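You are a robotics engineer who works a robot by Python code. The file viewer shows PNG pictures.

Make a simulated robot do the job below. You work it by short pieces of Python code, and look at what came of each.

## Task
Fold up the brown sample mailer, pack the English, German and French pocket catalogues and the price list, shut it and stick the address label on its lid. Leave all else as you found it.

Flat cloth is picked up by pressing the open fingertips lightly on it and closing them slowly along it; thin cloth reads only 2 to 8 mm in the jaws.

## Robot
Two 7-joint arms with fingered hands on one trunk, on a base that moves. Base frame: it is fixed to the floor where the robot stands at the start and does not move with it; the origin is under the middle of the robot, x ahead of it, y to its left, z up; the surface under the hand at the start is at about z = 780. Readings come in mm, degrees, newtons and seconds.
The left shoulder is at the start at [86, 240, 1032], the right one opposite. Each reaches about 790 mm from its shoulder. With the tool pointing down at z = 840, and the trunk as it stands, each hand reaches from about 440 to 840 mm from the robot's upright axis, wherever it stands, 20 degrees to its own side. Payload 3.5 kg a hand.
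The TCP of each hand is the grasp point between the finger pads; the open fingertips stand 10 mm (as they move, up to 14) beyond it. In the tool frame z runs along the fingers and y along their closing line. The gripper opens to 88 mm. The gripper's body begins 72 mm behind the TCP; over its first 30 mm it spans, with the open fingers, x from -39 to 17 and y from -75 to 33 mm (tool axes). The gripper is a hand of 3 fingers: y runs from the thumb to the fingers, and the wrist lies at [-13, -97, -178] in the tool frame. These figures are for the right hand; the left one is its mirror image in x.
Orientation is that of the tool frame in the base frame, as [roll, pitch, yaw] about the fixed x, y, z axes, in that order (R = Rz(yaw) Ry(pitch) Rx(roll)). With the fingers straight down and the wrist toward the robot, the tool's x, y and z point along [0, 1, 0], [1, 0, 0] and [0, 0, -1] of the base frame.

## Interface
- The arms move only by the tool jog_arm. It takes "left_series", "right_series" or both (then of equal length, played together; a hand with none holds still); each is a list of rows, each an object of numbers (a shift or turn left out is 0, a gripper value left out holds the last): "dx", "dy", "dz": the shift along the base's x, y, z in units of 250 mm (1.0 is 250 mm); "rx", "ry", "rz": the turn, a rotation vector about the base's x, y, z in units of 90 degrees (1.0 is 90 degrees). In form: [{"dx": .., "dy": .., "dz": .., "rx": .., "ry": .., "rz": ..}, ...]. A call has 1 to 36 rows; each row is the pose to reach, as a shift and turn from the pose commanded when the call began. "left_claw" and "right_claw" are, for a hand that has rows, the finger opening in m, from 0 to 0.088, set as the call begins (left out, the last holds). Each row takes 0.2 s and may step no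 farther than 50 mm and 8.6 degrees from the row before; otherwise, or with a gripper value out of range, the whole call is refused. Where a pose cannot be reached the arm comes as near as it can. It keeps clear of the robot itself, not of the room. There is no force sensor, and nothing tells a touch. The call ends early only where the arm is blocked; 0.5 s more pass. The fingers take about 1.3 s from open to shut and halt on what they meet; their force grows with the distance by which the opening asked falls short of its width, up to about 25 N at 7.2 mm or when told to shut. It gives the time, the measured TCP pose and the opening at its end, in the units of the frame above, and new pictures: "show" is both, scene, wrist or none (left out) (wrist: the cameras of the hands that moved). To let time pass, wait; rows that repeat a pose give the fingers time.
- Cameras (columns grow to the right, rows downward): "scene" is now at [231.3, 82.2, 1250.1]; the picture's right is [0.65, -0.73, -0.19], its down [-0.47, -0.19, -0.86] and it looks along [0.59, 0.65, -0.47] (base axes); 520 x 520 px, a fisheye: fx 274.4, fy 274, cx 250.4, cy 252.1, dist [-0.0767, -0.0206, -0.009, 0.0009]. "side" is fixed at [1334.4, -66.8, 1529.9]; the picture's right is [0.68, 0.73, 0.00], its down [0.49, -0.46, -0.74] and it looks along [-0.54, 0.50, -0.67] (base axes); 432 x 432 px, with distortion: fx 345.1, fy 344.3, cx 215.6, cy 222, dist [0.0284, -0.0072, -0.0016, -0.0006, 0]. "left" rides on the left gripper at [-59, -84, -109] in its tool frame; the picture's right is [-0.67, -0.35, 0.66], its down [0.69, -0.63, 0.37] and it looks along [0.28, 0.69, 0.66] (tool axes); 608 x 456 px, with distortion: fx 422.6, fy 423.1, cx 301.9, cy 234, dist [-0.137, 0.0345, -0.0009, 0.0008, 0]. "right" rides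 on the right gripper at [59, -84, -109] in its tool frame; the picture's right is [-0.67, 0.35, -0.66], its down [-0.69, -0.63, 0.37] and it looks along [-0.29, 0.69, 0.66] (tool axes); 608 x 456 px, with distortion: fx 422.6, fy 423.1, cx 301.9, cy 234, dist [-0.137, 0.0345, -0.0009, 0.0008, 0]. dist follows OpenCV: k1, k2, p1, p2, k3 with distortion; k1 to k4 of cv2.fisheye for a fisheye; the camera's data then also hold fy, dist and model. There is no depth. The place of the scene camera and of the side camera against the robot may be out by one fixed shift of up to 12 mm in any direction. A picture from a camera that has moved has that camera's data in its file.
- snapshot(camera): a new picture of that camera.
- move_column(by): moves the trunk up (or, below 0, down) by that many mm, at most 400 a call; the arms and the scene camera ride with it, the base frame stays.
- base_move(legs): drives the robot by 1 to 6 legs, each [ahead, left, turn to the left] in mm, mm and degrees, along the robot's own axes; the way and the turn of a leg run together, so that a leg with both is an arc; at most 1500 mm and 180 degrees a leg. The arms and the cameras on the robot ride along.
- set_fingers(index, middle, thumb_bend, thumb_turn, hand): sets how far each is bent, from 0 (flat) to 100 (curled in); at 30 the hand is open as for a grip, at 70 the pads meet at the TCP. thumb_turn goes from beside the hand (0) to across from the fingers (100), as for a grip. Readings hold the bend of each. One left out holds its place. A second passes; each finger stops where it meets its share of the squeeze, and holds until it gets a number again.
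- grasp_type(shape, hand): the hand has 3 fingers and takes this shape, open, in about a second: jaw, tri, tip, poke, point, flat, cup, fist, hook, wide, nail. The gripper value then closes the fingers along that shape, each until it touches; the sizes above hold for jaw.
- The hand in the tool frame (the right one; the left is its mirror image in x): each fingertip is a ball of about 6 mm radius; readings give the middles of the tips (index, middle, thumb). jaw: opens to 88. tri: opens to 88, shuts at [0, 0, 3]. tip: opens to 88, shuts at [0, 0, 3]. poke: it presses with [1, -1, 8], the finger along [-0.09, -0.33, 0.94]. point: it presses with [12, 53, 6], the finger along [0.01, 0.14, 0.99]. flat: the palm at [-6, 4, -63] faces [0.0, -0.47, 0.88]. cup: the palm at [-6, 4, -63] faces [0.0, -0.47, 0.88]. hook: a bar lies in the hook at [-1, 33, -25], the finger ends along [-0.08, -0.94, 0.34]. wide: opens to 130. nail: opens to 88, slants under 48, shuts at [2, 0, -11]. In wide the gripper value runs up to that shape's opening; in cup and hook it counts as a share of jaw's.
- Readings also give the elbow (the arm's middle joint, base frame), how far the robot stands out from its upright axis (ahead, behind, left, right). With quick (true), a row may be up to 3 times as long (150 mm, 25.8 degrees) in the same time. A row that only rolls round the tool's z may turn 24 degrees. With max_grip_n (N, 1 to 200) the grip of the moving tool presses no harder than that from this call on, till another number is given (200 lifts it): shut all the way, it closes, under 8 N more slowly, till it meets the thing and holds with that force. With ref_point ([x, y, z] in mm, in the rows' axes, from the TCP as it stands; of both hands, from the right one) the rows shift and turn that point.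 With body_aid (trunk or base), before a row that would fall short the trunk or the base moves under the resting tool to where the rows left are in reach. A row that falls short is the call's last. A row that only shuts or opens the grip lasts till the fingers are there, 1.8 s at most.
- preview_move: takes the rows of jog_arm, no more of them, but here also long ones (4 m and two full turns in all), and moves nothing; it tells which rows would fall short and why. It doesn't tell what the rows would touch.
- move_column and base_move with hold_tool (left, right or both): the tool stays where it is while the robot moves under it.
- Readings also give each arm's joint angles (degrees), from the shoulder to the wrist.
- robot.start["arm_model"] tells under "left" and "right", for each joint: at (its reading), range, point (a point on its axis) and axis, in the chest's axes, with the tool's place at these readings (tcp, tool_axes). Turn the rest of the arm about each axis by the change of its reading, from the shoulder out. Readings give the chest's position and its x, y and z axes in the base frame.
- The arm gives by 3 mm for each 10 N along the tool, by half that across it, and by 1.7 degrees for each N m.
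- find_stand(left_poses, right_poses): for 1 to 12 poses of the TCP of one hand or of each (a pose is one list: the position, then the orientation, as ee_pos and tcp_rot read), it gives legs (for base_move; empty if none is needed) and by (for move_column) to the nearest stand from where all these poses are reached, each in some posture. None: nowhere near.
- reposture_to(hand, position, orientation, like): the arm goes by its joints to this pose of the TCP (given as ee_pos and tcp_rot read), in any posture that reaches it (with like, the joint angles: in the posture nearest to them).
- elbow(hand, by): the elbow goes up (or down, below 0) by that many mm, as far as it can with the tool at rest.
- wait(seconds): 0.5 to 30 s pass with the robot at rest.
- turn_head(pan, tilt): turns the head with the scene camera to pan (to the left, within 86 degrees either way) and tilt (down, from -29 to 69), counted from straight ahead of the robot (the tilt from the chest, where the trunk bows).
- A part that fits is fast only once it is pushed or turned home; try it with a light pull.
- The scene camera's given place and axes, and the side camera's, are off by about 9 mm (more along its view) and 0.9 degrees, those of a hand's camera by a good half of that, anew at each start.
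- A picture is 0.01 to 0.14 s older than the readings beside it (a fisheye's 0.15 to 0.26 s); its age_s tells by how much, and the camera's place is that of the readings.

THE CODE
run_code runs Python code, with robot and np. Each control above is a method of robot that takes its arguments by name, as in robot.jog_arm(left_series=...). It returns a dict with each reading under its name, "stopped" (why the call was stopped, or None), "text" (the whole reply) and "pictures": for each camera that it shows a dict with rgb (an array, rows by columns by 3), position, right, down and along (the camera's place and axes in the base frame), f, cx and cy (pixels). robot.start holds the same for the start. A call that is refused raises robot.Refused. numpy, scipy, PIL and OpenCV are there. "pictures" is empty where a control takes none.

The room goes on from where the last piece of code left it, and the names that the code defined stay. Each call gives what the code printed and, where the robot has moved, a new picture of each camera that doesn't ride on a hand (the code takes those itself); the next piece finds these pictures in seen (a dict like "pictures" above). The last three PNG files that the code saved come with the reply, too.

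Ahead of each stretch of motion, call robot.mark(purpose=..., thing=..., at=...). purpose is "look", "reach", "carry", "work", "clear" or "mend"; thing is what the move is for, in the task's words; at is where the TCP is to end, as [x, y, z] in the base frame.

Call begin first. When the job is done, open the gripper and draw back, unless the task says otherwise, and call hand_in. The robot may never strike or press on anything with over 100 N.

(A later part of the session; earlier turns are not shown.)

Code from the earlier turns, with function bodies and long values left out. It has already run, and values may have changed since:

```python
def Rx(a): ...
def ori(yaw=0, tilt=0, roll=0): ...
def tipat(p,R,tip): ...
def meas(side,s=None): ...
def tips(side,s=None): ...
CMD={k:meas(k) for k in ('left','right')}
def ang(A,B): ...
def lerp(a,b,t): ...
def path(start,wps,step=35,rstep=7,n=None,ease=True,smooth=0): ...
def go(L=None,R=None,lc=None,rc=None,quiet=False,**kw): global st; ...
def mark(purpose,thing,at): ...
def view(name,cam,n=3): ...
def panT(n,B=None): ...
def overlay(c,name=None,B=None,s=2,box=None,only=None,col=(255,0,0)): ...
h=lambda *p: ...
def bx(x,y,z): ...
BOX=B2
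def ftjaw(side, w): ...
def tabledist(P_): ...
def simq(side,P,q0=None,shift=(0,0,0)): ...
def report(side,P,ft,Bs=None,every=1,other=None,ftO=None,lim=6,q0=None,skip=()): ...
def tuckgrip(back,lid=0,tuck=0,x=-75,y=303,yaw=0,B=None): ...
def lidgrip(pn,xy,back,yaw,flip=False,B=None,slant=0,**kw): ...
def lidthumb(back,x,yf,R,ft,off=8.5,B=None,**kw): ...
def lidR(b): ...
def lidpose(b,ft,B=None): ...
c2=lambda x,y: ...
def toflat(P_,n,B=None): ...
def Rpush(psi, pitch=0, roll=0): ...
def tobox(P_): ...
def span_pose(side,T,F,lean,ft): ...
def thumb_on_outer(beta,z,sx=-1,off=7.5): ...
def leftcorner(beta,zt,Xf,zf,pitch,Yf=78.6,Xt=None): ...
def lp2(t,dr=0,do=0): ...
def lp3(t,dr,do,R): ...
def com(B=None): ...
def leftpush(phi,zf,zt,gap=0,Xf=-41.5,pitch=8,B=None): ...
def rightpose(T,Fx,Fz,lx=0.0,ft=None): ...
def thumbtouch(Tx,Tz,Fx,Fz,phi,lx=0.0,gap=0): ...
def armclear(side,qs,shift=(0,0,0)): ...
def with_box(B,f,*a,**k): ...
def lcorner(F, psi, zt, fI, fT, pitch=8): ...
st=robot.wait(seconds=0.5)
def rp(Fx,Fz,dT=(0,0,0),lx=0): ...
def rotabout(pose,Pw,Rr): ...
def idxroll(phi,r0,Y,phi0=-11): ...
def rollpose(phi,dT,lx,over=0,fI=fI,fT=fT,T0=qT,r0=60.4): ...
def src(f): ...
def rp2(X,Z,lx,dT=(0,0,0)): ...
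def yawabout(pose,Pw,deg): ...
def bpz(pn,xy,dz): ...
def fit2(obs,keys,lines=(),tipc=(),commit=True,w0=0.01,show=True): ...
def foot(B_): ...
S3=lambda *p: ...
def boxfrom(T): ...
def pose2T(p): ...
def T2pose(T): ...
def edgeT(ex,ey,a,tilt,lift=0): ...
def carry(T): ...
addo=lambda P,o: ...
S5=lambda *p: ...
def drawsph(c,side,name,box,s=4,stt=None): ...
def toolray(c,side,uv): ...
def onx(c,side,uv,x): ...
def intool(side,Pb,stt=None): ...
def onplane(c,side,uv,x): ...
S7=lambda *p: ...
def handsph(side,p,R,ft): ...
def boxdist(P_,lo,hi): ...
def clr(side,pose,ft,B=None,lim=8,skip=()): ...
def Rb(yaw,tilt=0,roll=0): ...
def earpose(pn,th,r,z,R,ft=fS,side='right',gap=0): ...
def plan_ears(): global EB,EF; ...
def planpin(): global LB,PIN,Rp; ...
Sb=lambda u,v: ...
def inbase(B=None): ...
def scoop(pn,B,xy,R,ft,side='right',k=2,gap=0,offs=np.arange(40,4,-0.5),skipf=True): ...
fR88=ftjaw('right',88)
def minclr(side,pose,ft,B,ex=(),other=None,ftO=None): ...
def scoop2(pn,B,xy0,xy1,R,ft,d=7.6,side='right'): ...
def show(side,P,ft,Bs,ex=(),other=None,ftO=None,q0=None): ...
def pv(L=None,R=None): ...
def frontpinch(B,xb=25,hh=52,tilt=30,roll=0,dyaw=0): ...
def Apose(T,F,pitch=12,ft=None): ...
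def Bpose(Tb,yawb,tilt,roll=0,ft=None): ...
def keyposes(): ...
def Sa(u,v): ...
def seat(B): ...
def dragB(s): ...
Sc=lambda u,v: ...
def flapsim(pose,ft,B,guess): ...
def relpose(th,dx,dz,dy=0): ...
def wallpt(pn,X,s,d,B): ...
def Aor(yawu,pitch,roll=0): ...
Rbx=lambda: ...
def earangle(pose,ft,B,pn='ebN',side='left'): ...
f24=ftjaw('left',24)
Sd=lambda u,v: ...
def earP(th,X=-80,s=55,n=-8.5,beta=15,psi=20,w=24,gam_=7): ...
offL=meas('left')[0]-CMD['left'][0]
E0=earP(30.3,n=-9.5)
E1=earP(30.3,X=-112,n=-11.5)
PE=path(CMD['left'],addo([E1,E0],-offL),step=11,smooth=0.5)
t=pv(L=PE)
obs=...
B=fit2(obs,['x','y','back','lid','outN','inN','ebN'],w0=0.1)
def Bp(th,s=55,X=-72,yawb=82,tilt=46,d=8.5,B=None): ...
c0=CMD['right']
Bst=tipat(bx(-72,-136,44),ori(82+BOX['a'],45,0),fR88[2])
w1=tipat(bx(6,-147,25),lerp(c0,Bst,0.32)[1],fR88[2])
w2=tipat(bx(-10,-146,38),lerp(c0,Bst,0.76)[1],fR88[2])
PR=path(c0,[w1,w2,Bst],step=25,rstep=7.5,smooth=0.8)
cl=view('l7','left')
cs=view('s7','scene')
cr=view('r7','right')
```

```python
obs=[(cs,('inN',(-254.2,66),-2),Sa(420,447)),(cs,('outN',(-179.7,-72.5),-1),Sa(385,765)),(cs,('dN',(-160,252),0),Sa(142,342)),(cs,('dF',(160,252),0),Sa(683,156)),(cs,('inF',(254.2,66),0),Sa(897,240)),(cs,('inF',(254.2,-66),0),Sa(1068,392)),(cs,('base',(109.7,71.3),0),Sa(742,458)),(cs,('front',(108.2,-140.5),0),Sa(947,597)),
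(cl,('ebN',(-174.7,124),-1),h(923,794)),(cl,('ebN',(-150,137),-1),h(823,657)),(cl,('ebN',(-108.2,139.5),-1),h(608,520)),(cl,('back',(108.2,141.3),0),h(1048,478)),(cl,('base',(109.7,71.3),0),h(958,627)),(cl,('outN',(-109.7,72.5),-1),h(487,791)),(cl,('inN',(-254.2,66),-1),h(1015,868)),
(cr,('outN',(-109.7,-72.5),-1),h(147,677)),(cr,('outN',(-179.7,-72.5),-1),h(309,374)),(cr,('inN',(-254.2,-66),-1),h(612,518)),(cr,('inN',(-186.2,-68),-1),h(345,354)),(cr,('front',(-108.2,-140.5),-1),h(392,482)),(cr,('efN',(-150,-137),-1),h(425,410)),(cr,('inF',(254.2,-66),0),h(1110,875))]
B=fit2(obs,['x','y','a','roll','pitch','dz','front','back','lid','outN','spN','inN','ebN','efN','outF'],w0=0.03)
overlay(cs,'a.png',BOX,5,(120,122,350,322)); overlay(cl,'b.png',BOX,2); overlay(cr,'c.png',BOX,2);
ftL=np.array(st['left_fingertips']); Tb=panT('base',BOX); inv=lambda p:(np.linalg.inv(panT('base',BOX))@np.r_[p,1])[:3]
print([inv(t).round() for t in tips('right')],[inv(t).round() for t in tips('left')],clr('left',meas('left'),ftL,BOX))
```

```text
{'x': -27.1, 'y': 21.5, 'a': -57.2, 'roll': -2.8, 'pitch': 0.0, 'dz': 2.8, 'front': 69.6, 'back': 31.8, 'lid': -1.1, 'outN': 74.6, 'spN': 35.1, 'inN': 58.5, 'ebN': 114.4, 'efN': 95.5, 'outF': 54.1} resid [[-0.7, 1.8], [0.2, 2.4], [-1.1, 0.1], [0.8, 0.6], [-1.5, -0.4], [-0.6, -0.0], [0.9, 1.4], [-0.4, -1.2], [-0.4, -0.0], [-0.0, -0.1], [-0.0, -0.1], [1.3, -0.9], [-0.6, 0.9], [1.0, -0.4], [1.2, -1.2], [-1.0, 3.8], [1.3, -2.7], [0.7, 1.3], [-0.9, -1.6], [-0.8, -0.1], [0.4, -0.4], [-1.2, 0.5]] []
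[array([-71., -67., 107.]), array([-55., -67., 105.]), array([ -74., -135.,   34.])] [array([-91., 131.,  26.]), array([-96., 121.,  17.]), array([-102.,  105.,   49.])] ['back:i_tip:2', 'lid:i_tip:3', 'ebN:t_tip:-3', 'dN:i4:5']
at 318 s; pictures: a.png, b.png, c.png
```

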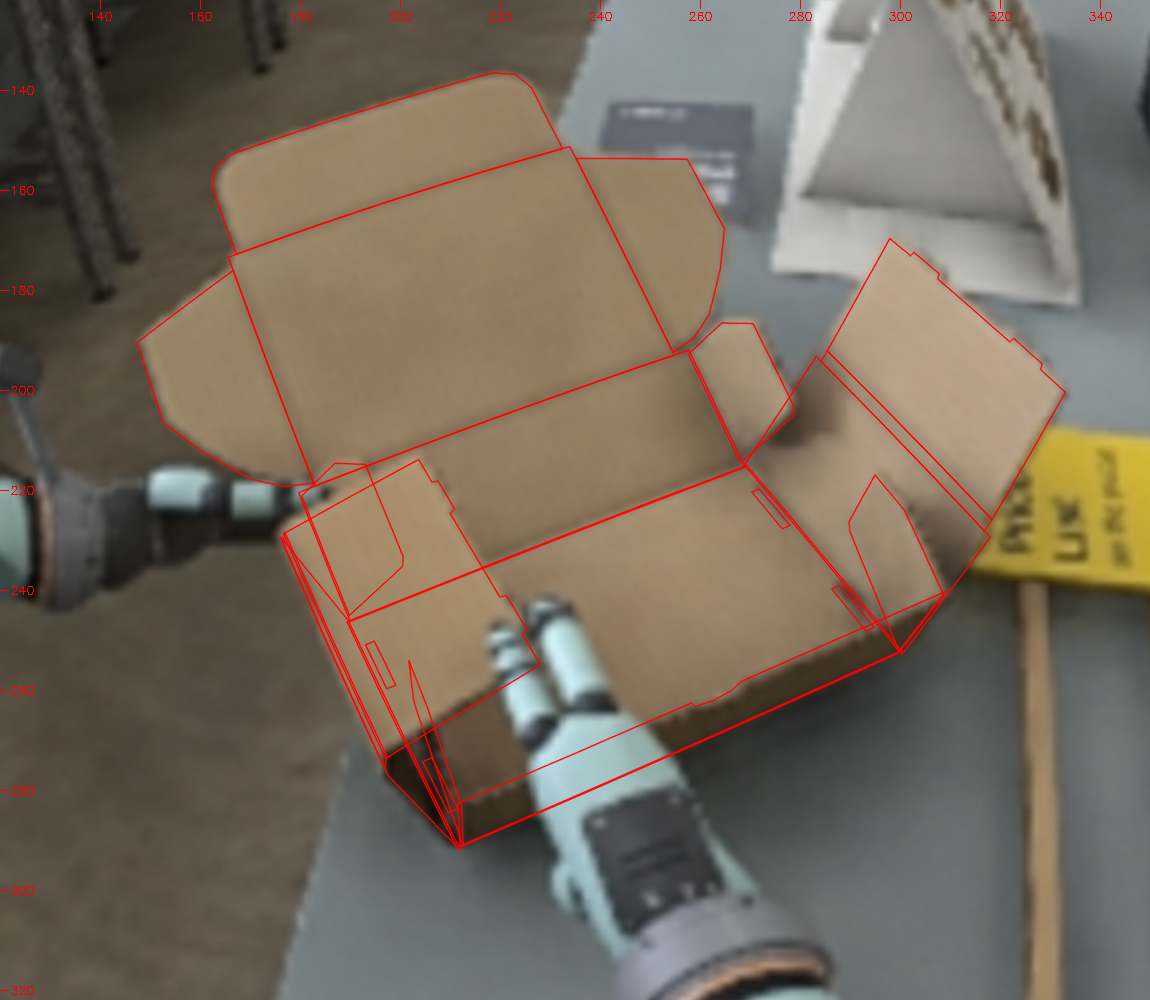

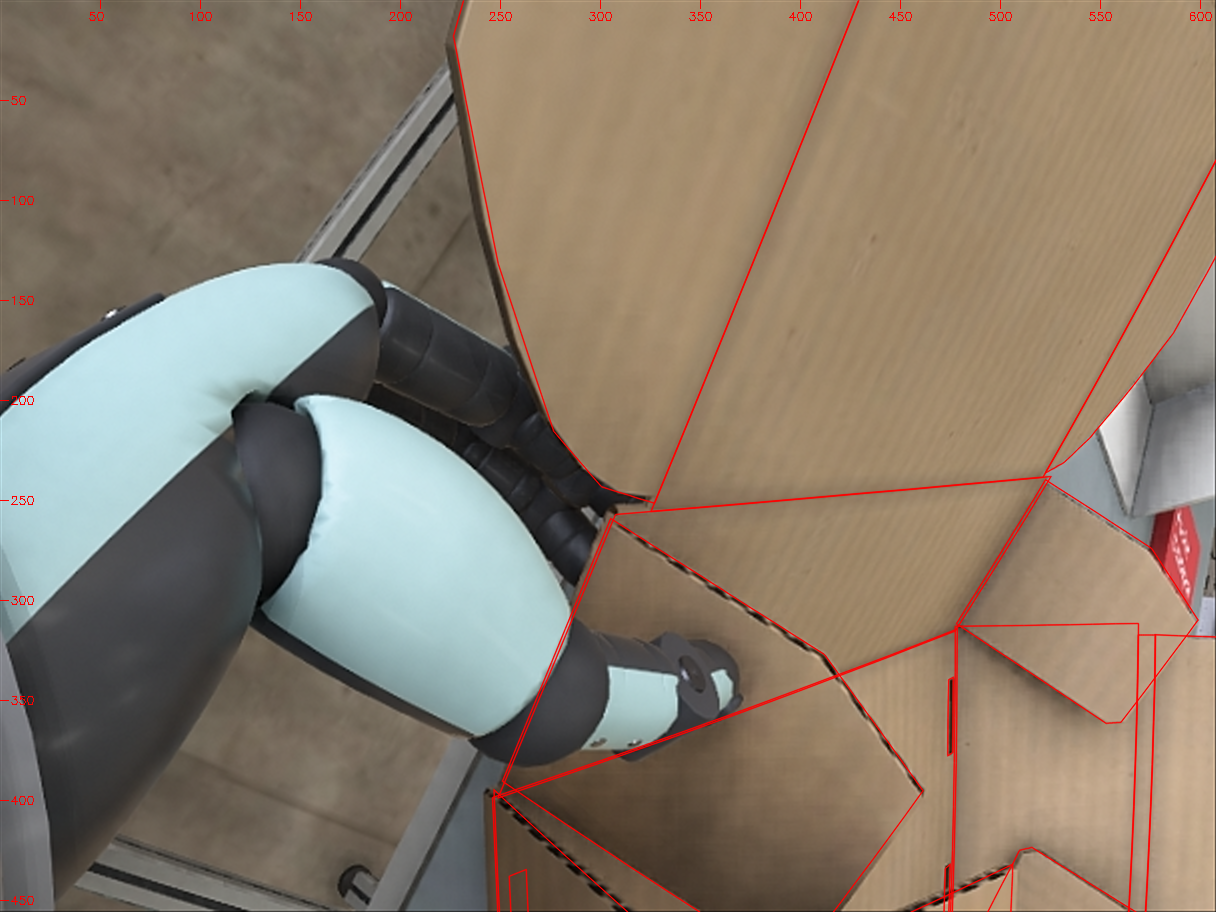

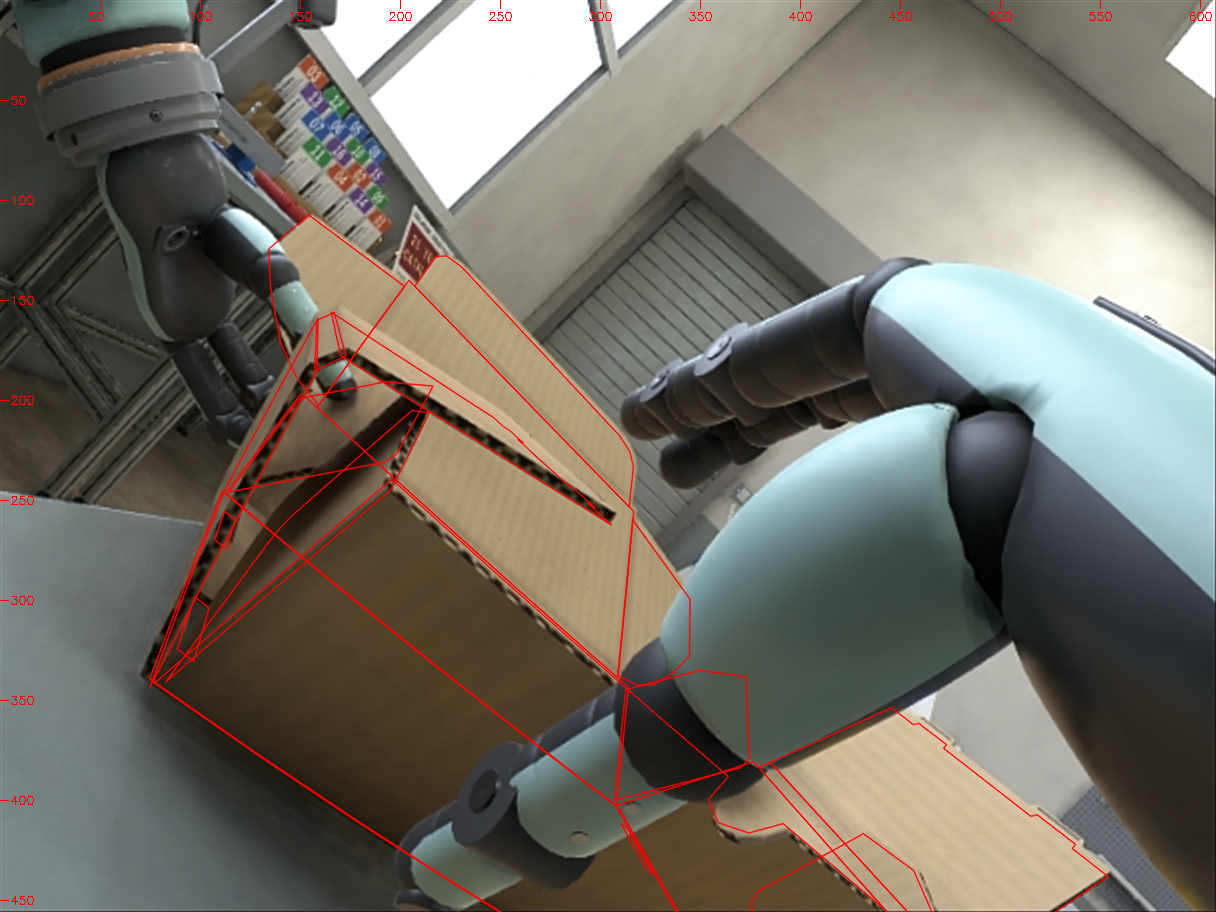

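```python
Bn=dict(BOX); GLb=np.linalg.inv(panT('back',Bn))@pose2T(CMD['left'])
def stB(u,tgt,B0_):
    return {k:B0_[k]+(tgt.get(k,B0_[k])-B0_[k])*u for k in B0_}
tgt=dict(x=-54,y=2,a=-53,back=53,front=81)
offR=np.array([0.8,0.2,-1.4])
appr=path(CMD['right'],[(Bp(69.6,s=55,X=-80,d=10)[0]-offR,Bp(69.6)[1])],step=14)
PL=[CMD['left']]*len(appr); PR=list(appr); Bs=[Bn]*len(appr)
for u in (0.05,0.15,0.29,0.44,0.59,0.74,0.87,0.96,1.0):
    B=stB(u,tgt,Bn); k=min(1,u/0.3); B['roll']=Bn['roll']*(1-k); B['dz']=Bn['dz']*(1-k); Bs.append(B)
    p=T2pose(panT('back',B)@GLb); PL.append((p[0]+[0,0,-2.5*u],p[1]))
    p=Bp(B['front'],s=55,X=-80,d=8.5,B=B); PR.append((p[0]-offR+[0,0,-1.5*u],p[1]))
show('left',PL,ftL,Bs,ex=[('ebN',('t',)),('back',('i_tip','m_tip')),('lid',('i',))])
show('right',PR,fR88,Bs,ex=[('front',('t_tip',))],other=PL,ftO=ftL)
print(pv(L=PL,R=PR))
```

```text
0 [ 18. 172. 815.] (5.9, 'back:i4') [  86.   57. -124.   69.   41.   43.  163.] err 0
1 [ 18. 172. 815.] (5.9, 'back:i4') [  86.   57. -124.   69.   41.   43.  163.] err 0
2 [ 18. 172. 815.] (5.9, 'back:i4') [  86.   57. -124.   69.   41.   43.  163.] err 0
3 [ 18. 172. 815.] (5.9, 'back:i4') [  86.   57. -124.   69.   41.   43.  163.] err 0
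4 [ 15. 170. 816.] (6.0, 'back:i4') [  86.   58. -123.   71.   42.   41.  161.] err 0
5 [ 10. 168. 819.] (6.2, 'back:i4') [  85.   60. -120.   75.   45.   36.  155.] err 0
6 [  2. 164. 822.] (6.4, 'back:i4') [  82.   63. -114.   80.   50.   30.  147.] err 0
7 [ -5. 160. 824.] (6.7, 'back:i4') [  79.   66. -108.   85.   55.   25.  138.] err 0
8 [-13. 156. 826.] (6.9, 'back:i4') [  74.   68. -101.   89.   62.   19.  128.] err 0
9 [-21. 152. 828.] (7.1, 'back:i4') [ 66.  70. -90.  93.  71.  13. 115.] err 0
10 [-27. 148. 829.] (7.2, 'back:i4') [ 55.  69. -74.  96.  86.   5.  95.] err 0
11 [-32. 145. 830.] (7.3, 'back:i4') [ 57.  70. -78.  98. 106.   9.  74.] err 0
12 [-34. 144. 830.] (7.1, 'outN:t3') [ 59.  71. -81.  99. 108.  12.  70.] err 0
0 [-144.   30.  865.] (16.5, 'inN:m_tip') [ 49.  23. -71. 116. -10. -82. 100.] err 0
1 [-135.   38.  869.] (21.3, 'inN:m_tip') [ 50.  22. -71. 114. -10. -82. 100.] err 0
2 [-126.   46.  873.] (12.4, 'front:t3') [ 51.  20. -70. 112. -10. -82. 100.] err 0
3 [-121.   50.  876.] (6.0, 'front:t3') [ 52.  19. -69. 111.  -9. -82. 100.] err 0
4 [-122.   50.  875.] (4.6, 'front:t3') [ 52.  19. -70. 111.  -9. -82. 100.] err 0
5 [-124.   47.  873.] (4.7, 'front:t3') [ 52.  20. -70. 111. -10. -81. 100.] err 0
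6 [-128.   44.  870.] (4.8, 'front:t3') [ 51.  21. -71. 112. -10. -81. 100.] err 0
7 [-131.   41.  870.] (5.2, 'front:t3') [ 51.  22. -71. 113. -10. -81. 100.] err 0
8 [-135.   38.  870.] (5.7, 'front:t3') [ 51.  23. -71. 114. -10. -80. 100.] err 0
9 [-138.   35.  871.] (6.2, 'front:t3') [ 51.  24. -71. 115. -10. -80. 100.] err 0
10 [-140.   32.  871.] (6.6, 'front:t3') [ 51.  25. -72. 116. -10. -79. 100.] err 0
11 [-142.   30.  871.] (6.8, 'front:t3') [ 51.  25. -72. 117. -11. -79. 100.] err 0
12 [-143.   30.  871.] (7.0, 'front:t3') [ 50.  25. -72. 117. -11. -79. 100.] err 0
every row is in reach
at 318 s; pictures: scene, side
```

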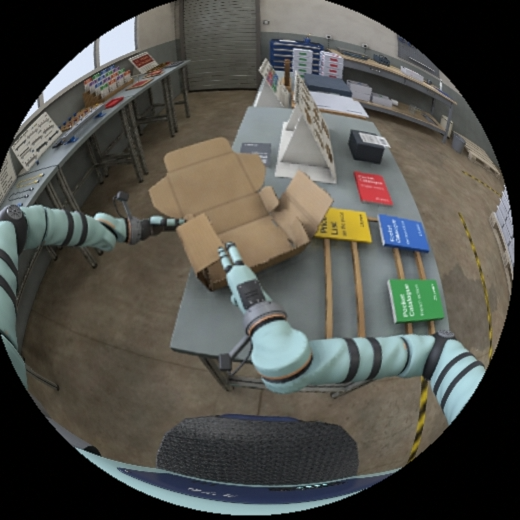

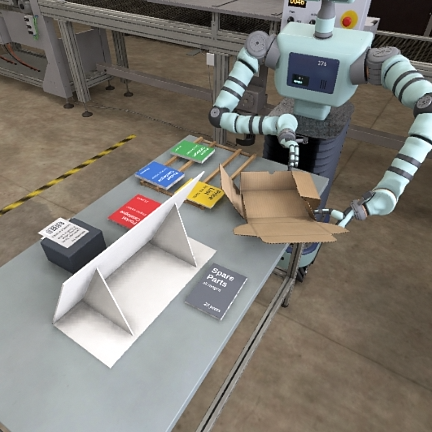

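```python
mark('work','sample mailer: raise the back and front walls, ears in',PL[-1][0])
go(L=PL,R=PR); BOX.update(Bs[-1])
cl=view('l8','left'); cs=view('s8','scene'); cr=view('r8','right')
overlay(cs,'a.png',BOX,5,(120,122,350,322)); overlay(cl,'b.png',BOX,2); overlay(cr,'c.png',BOX,2);
```

```text
>> left joints allow a turn about the tool's z of: [120.0, -110.0]
  >> right joints allow a turn about the tool's z of: [60.0, -150.0]
left tcp [-34.2 143.7 831.1] off [ 0.1 -0.4  1.1] ang 0.2 w 19.8 q [ 63.  72. -88. 100. 108.  16.  71.] elbow [-347.  428. 1070.]
    tips [[-17.6, 144.5, 827.4], [-25.6, 145.1, 816.1], [-47.1, 136.8, 839.2]] tool [[-4.9, 15.7, 4.4], [8.8, 14.5, 3.5], [-0.8, -16.6, 1.6]] [61.0, 62.0, 60.0, 100.0]
right tcp [-144.3   29.4  870.1] off [-1.4 -0.2 -1. ] ang 0.3 w 79.1 q [ 49.  25. -72. 118. -11. -79.  99.] elbow [-312. -363.  898.]
    tips [[-114.8, 51.7, 905.1], [-106.5, 38.4, 903.2], [-172.2, 15.3, 836.4]] tool [[5.3, 50.6, 2.0], [-10.3, 49.9, 4.0], [1.1, -45.9, 1.0]] [30.0, 30.0, 38.0, 97.0]
at 323 s; pictures: scene, side, a.png, b.png, c.png
```

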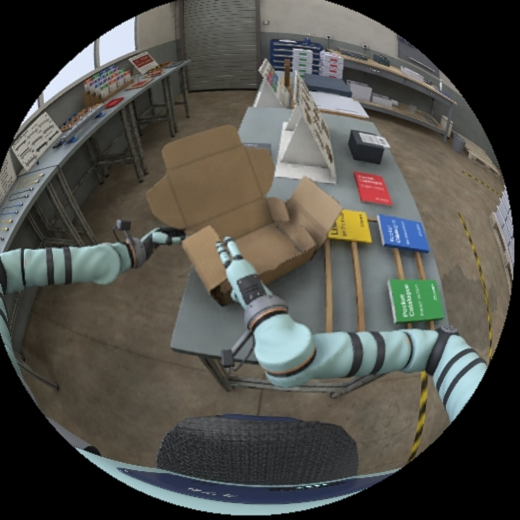

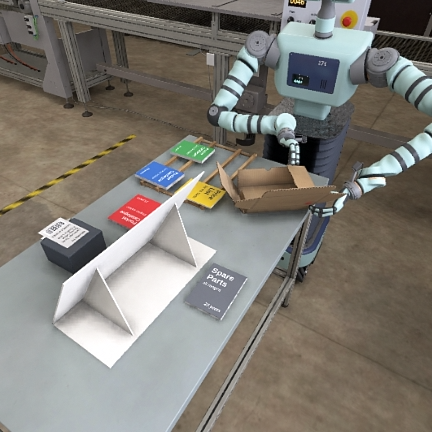

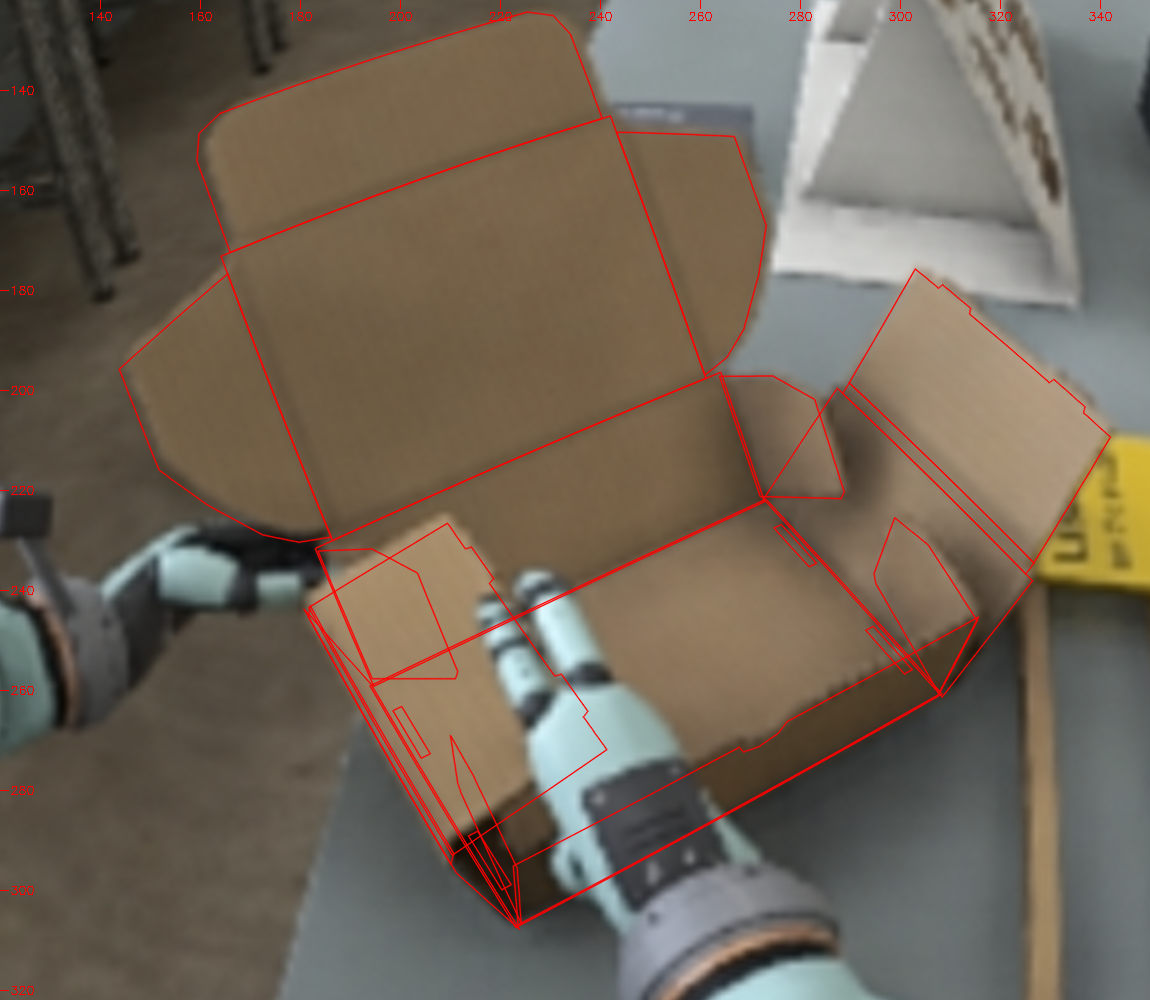

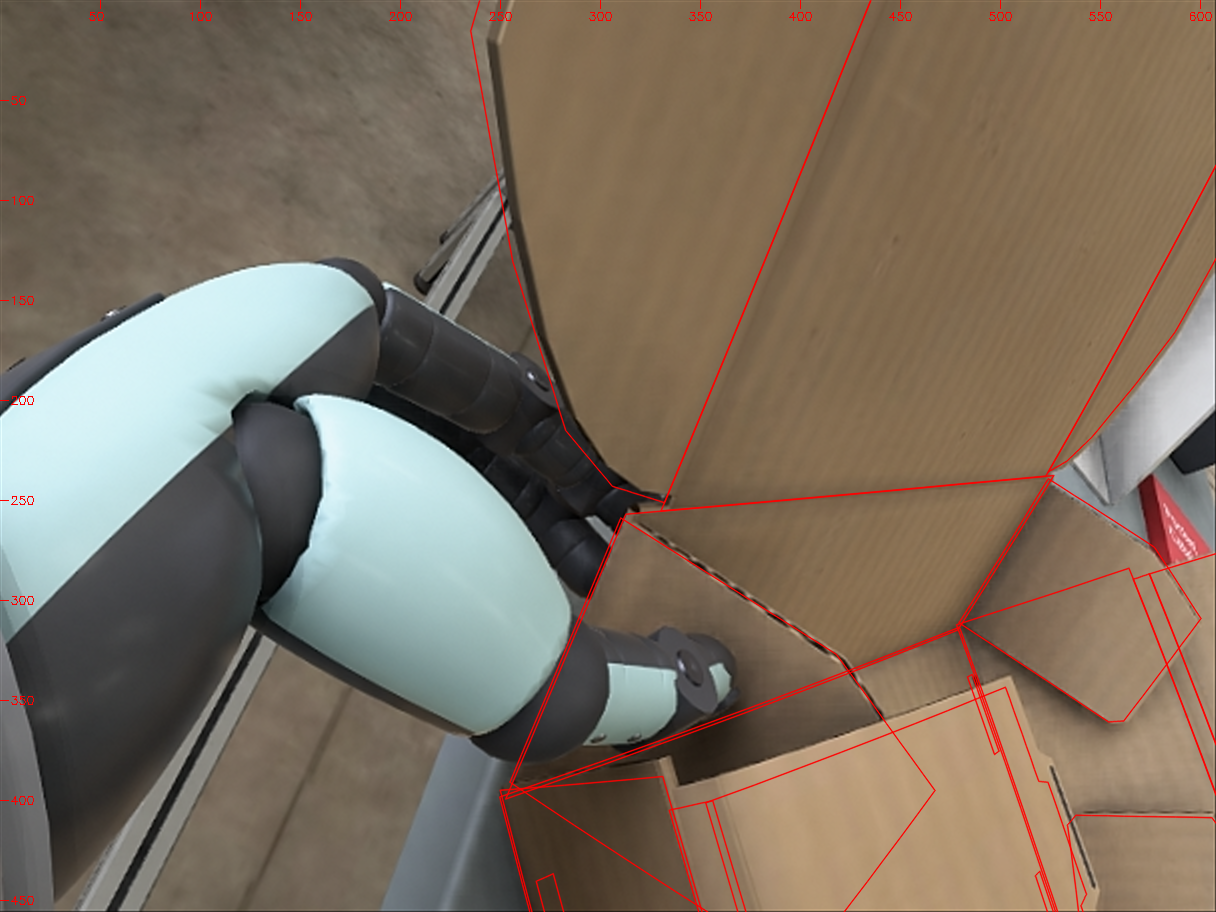

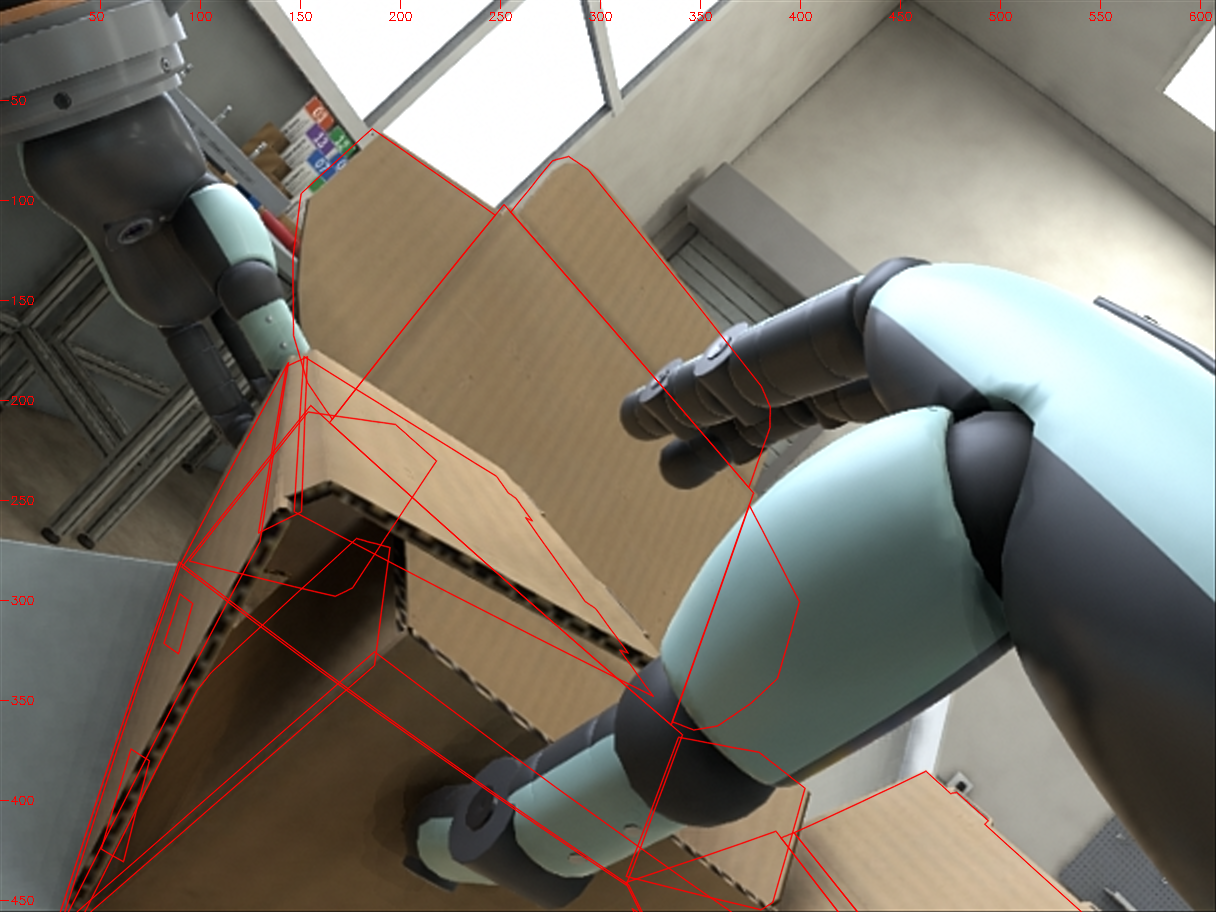

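```python
obs=[(cs,('inN',(-254.2,66),-2),Sa(447,514)),(cs,('outN',(-179.7,-72.5),-1),Sa(446,850)),(cs,('dN',(-160,252),0),Sa(127,368)),(cs,('dF',(160,252),0),Sa(742,141)),(cs,('inF',(254.2,66),0),Sa(917,266)),(cs,('inF',(254.2,-66),0),Sa(1114,428)),(cs,('base',(109.7,71.3),0),Sa(763,500)),(cs,('front',(108.2,-140.5),0),Sa(975,605)),
(cl,('ebN',(-150,137),-1),h(840,658)),(cl,('ebN',(-108.2,139.5),-1),h(633,510)),(cl,('back',(108.2,141.3),0),h(1050,480)),(cl,('base',(109.7,71.3),0),h(962,627)),(cl,('inN',(-254.2,66),-2),h(1010,677)),(cl,('outN',(-179.7,72.5),-2),h(662,757)),
(cr,('outN',(-179.7,-72.5),-1),h(283,511)),(cr,('inN',(-186.2,-68),-1),h(330,488)),(cr,('front',(-108.2,-140.5),-1),h(406,630)),(cr,('inF',(254.2,66),0),h(926,771)),(cr,('dN',(-160,252),0),h(376,130)),(cr,('outN',(-109.7,72.5),-2),h(180,565)),(cr,('ebF',(174.7,124),0),h(809,790))]
lines=[(cr,('inN',(-190,-68),(-254,-66),-1),h(640,662)),(cr,('outN',(-110,-72.5),(-179,-72.5),-1),h(78,900)),(cr,('front',(-108,-140.5),(-11,-140.5),-1),h(750,890))]
B=fit2(obs,['x','y','a','roll','pitch','dz','front','back','lid','outN','spN','inN','ebN','outF'],lines,w0=0.03)
overlay(cs,'a.png',BOX,5,(120,122,350,322)); overlay(cl,'b.png',BOX,2); overlay(cr,'c.png',BOX,2);
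ftL=np.array(st['left_fingertips']); ftR=np.array(st['right_fingertips'])
print([inv(t).round() for t in tips('right')],[inv(t).round() for t in tips('left')],clr('left',meas('left'),ftL,BOX),clr('right',meas('right'),ftR,BOX))
```

```text
{'x': -53.7, 'y': 0.7, 'a': -53.4, 'roll': -1.5, 'pitch': 0.3, 'dz': 2.4, 'front': 80.8, 'back': 53.9, 'lid': -0.4, 'outN': 74.4, 'spN': 43.4, 'inN': 51.8, 'ebN': 108.5, 'outF': 54.3} resid [[0.7, 0.3], [1.0, 2.4], [-0.5, -1.1], [-0.3, -0.8], [-0.2, 0.0], [-0.6, 0.0], [1.4, -0.1], [1.2, 0.9], [-0.2, -0.2], [-2.0, 1.4], [2.4, -1.3], [-0.1, 1.2], [0.9, -3.1], [-0.5, 1.5], [0.6, -0.1], [-0.1, -0.9], [-0.1, -1.4], [-0.3, 0.2], [1.6, 1.6], [0.6, -1.6], [-0.5, 0.5]] [-1.5, -1.6, -1.9]
[array([-78., -22., 119.]), array([-62., -23., 117.]), array([-83., -88.,  49.])] [array([-94., 114.,  45.]), array([-99., 108.,  34.]), array([-106.,   85.,   56.])] ['back:i_tip:0', 'lid:i_tip:4', 'ebN:t_tip:-3', 'outN:t3:6', 'dN:i4:5'] ['front:t_tip:1']
at 323 s; pictures: a.png, b.png, c.png
```

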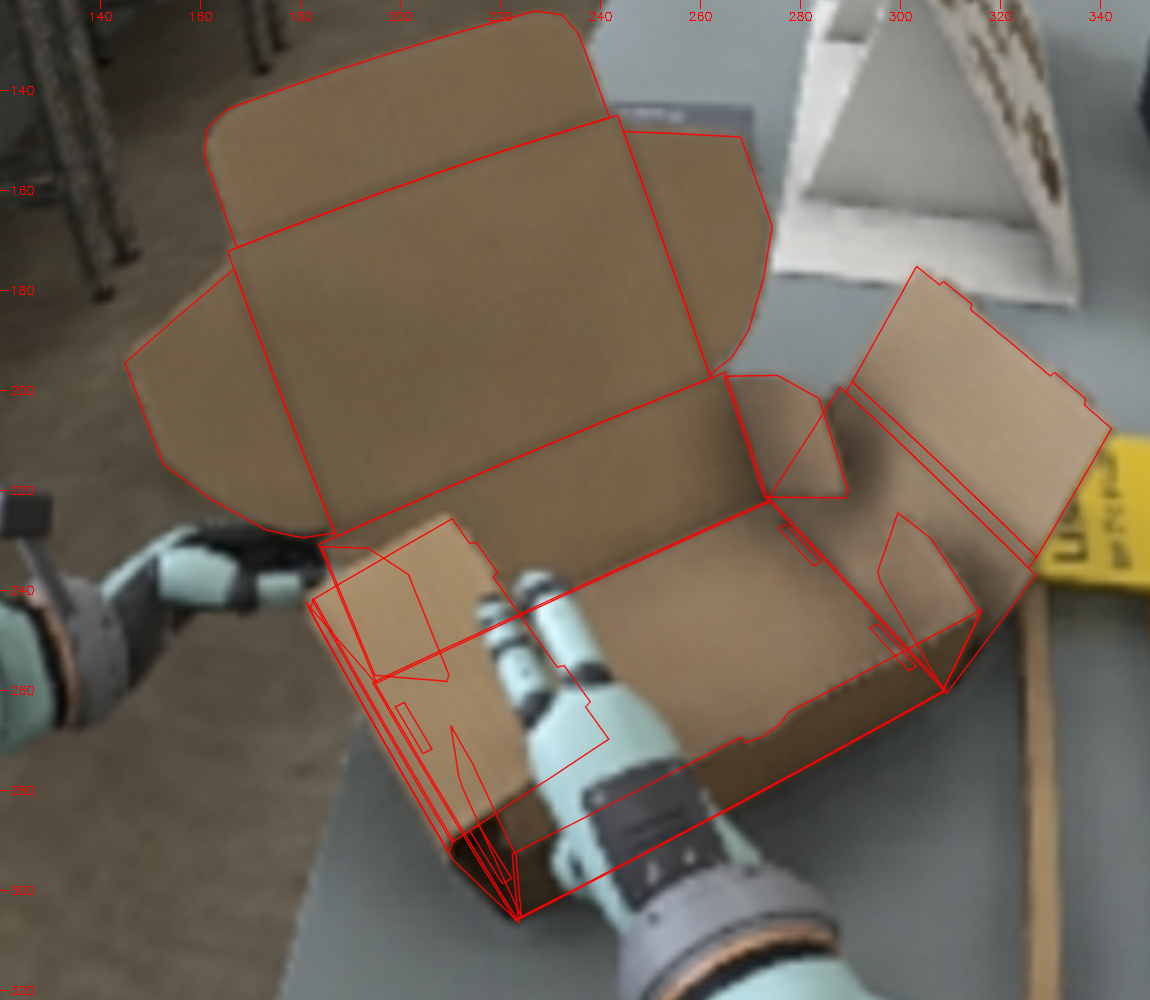

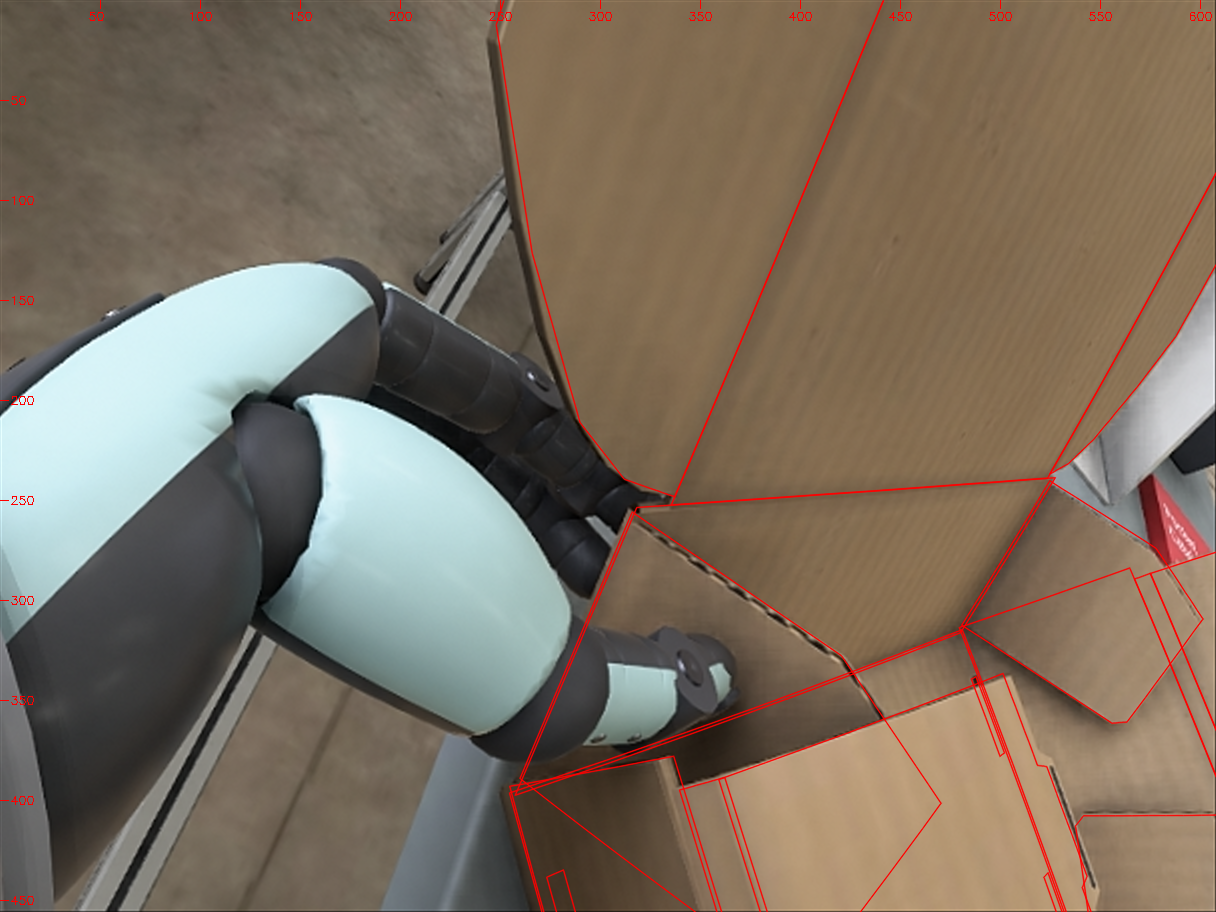

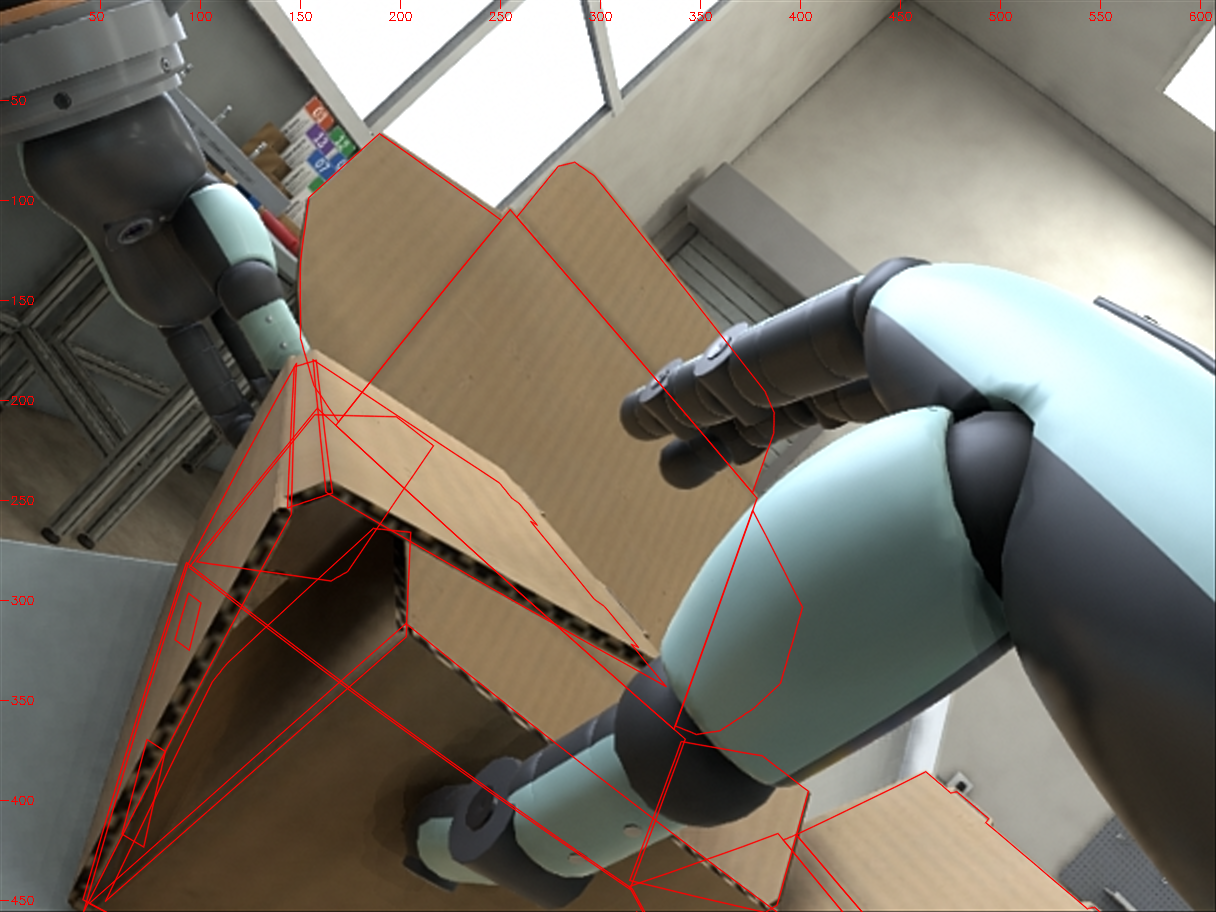

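```python
Bn=dict(BOX); Bf=dict(BOX,roll=0,pitch=0,dz=0)
mL=meas('left'); offL=mL[0]-CMD['left'][0]; iL=tips('left')[0]
Rex=Aor(38,14,0); print(ang(CMD['left'][1],Rex))
n1=6; P1=[]
for k in range(1,n1+1):
    u=np.interp(k,[0,1,n1-1,n1],[0,0.12,0.9,1]); R=lerp(CMD['left'],(mL[0],Rex),u)[1]; P1.append(tipat(iL+Rbx()@[3*u,0,0]-offL,R,ftL[0]))
q=show('left',addo(P1,offL),ftL,Bn,ex=[('ebN',('t',)),('back',('i_tip',)),('lid',('i',))])
print([inv(P1[-1][0]+P1[-1][1]@f).round() for f in ftL])
# second stretch
wopen=[27,41,54,66,68,68,68,68,68,68]; ths=[55,57,60,64,69,75,81,86,90,92]; yaws=[38,38,39,41,45,50,55,59,61,62]
P2=[];F2=[];B2=[]
for w_,th,yw in zip(wopen,ths,yaws):
    u=(th-54)/38; B=dict(Bf,back=th,front=81+11*u,ebN=90,efN=90); f=ftjaw('left',w_)
    P2.append(tipat(wallpt('back',-91-3*u,61,8,B),Aor(yw,14-4*u,8*u),f[0])); F2.append(f); B2.append(B)
q=show('left',P2,F2,B2,ex=[('back',('i_tip',)),('lid',('i',))],q0=q)
for p,f in zip(P2,F2): print([tobox(p[0]+p[1]@x).round().tolist() for x in f])
print(pv(L=P1+P2))
```

```text
46.2796295740894
0 [-34. 145. 830.] (3.2, 'back:m_tip') [ 58.  70. -81.  95.  74.  13. 100.] err 0
1 [-34. 146. 829.] (4.8, 'back:i4') [ 67.  68. -94.  89.  53.  27. 111.] err 0
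2 [-33. 148. 827.] (5.2, 'back:i4') [ 70.  66. -99.  81.  40.  38. 114.] err 0
3 [-32. 149. 826.] (5.3, 'back:i4') [  71.   62. -102.   73.   29.   50.  113.] err 0
4 [-30. 151. 824.] (4.9, 'back:t_tip') [  72.   58. -103.   64.   20.   61.  110.] err 0
5 [-29. 152. 824.] (4.7, 'back:t_tip') [  72.   55. -103.   58.   15.   67.  108.] err 0
[array([-92., 114.,  44.]), array([-95., 117.,  31.]), array([-119.,   97.,   40.])]
0 [-35. 149. 823.] (5.1, 'back:i4') [  71.   56. -103.   61.   16.   66.  107.] err 0
1 [-43. 150. 824.] (5.1, 'back:i4') [  71.   58. -103.   63.   16.   65.  106.] err 0
2 [-52. 150. 826.] (5.1, 'back:i4') [  70.   60. -102.   67.   18.   63.  104.] err 0
3 [-61. 148. 827.] (5.0, 'back:i4') [  69.   62. -100.   72.   21.   60.  102.] err 0
4 [-67. 143. 829.] (5.1, 'back:i4') [ 66.  65. -97.  78.  27.  54.  98.] err 0
5 [-72. 137. 831.] (5.0, 'back:i4') [ 62.  67. -92.  85.  35.  48.  91.] err 0
6 [-77. 131. 832.] (4.7, 'back:i4') [ 56.  68. -86.  90.  44.  42.  82.] err 0
7 [-82. 125. 833.] (3.9, 'back:m_tip') [ 51.  68. -80.  95.  52.  39.  74.] err 0
8 [-85. 122. 833.] (3.1, 'back:m_tip') [ 48.  68. -77.  96.  56.  38.  68.] err 0
9 [-87. 120. 833.] (2.7, 'back:m_tip') [ 47.  67. -76.  97.  58.  37.  66.] err 0
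[[-91.0, 112.0, 45.0], [-93.0, 115.0, 31.0], [-123.0, 89.0, 40.0]]
[[-91.0, 110.0, 46.0], [-93.0, 113.0, 33.0], [-134.0, 79.0, 41.0]]
[[-91.0, 108.0, 48.0], [-92.0, 110.0, 35.0], [-144.0, 68.0, 42.0]]
[[-92.0, 104.0, 51.0], [-92.0, 107.0, 37.0], [-151.0, 55.0, 43.0]]
[[-92.0, 100.0, 53.0], [-93.0, 102.0, 40.0], [-150.0, 46.0, 44.0]]
[[-93.0, 94.0, 56.0], [-93.0, 97.0, 42.0], [-145.0, 35.0, 45.0]]
[[-93.0, 88.0, 58.0], [-93.0, 91.0, 44.0], [-141.0, 25.0, 46.0]]
[[-94.0, 83.0, 59.0], [-94.0, 86.0, 46.0], [-136.0, 17.0, 45.0]]
[[-94.0, 78.0, 60.0], [-94.0, 81.0, 46.0], [-134.0, 12.0, 45.0]]
[[-94.0, 76.0, 60.0], [-94.0, 79.0, 47.0], [-133.0, 9.0, 45.0]]
every row is in reach
at 326 s; pictures: scene, side
```

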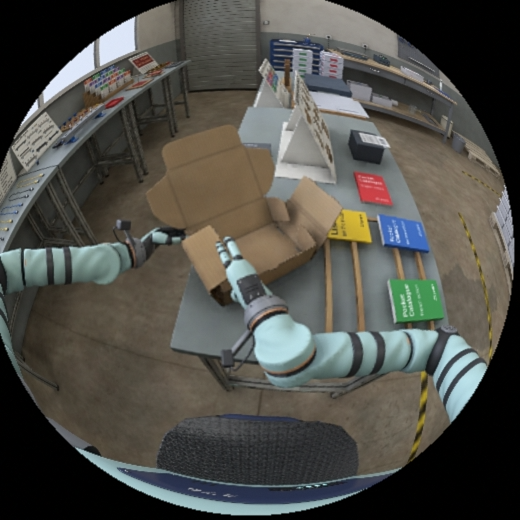

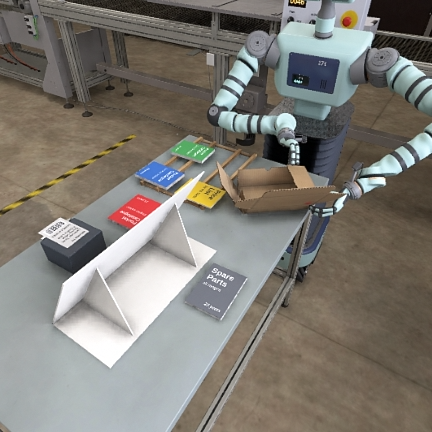

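```python
PR=path(CMD['right'],[(CMD['right'][0]+[0,0,-3],CMD['right'][1])],n=6)
mark('work','sample mailer: raise the back and front walls, ears in',P2[-1][0])
go(L=P1,R=PR)
cl=view('l9','left'); cr=view('r9','right')
overlay(cl,'b.png',Bf,2); overlay(cr,'c.png',Bf,2);
```

```text
Traceback (most recent call last):
  File "code211", line 3, in <module>
    go(L=P1,R=PR)
    ~~^^^^^^^^^^^
  File "code15", line 59, in go
    r=robot.jog_arm(**a,**kw); st=r; extra(r)
Refused: row 2 steps farther than a row can; nothing moved
at 326 s; pictures: scene, side
```

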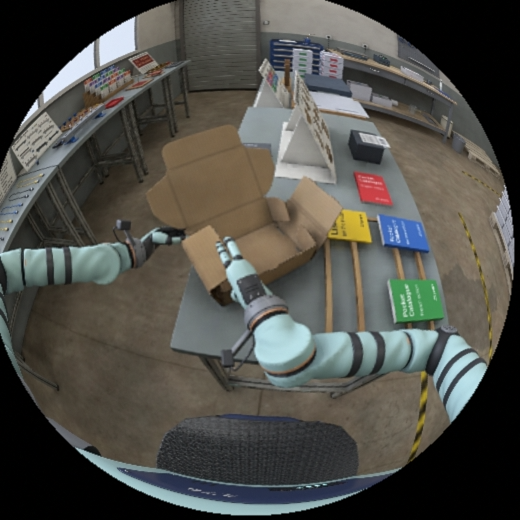

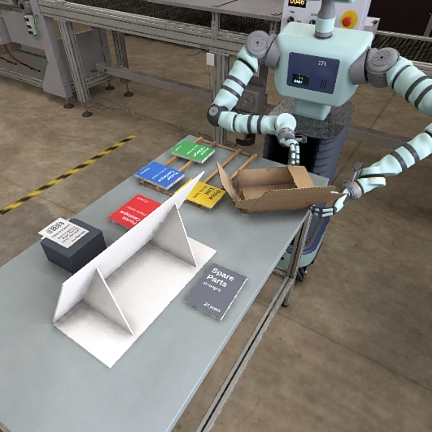

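```python
P1=[]
for u in (0.09,0.25,0.42,0.59,0.76,0.92,1.0):
    R=lerp(CMD['left'],(mL[0],Rex),u)[1]; P1.append(tipat(iL+Rbx()@[3*u,0,0]-offL,R,ftL[0]))
PR=path(CMD['right'],[(CMD['right'][0]+[0,0,-3],CMD['right'][1])],n=7)
go(L=P1,R=PR)
cl=view('l9','left'); cr=view('r9','right')
overlay(cl,'b.png',Bf,2); overlay(cr,'c.png',Bf,2);
```

```text
>> left joints allow a turn about the tool's z of: [30.0, -60.0]
  >> right joints allow a turn about the tool's z of: [60.0, -150.0]
left tcp [-29.  150.  823.7] off [ 0.6 -1.9  1.1] ang 0.2 w 25.0 q [  71.   57. -102.   61.   15.   65.  109.] elbow [-294.  374. 1048.]
    tips [[-13.2, 141.3, 827.8], [-11.3, 144.4, 813.6], [-47.8, 153.2, 823.6]] tool [[-5.0, 17.6, 3.1], [9.6, 18.6, 3.1], [-0.4, -19.0, 1.9]] [59.0, 59.0, 59.0, 100.0]
right tcp [-143.   30.  867.] off [-0.1  0.4 -1.1] ang 0.2 w 86.2 q [ 49.  25. -72. 118. -12. -79.  99.] elbow [-314. -360.  899.]
    tips [[-113.5, 52.3, 902.0], [-105.1, 39.1, 900.1], [-173.5, 13.5, 829.5]] tool [[5.3, 50.6, 2.0], [-10.3, 49.9, 4.0], [0.2, -51.1, 1.1]] [30.0, 30.0, 18.0, 99.0]
at 330 s; pictures: scene, side, b.png, c.png
```

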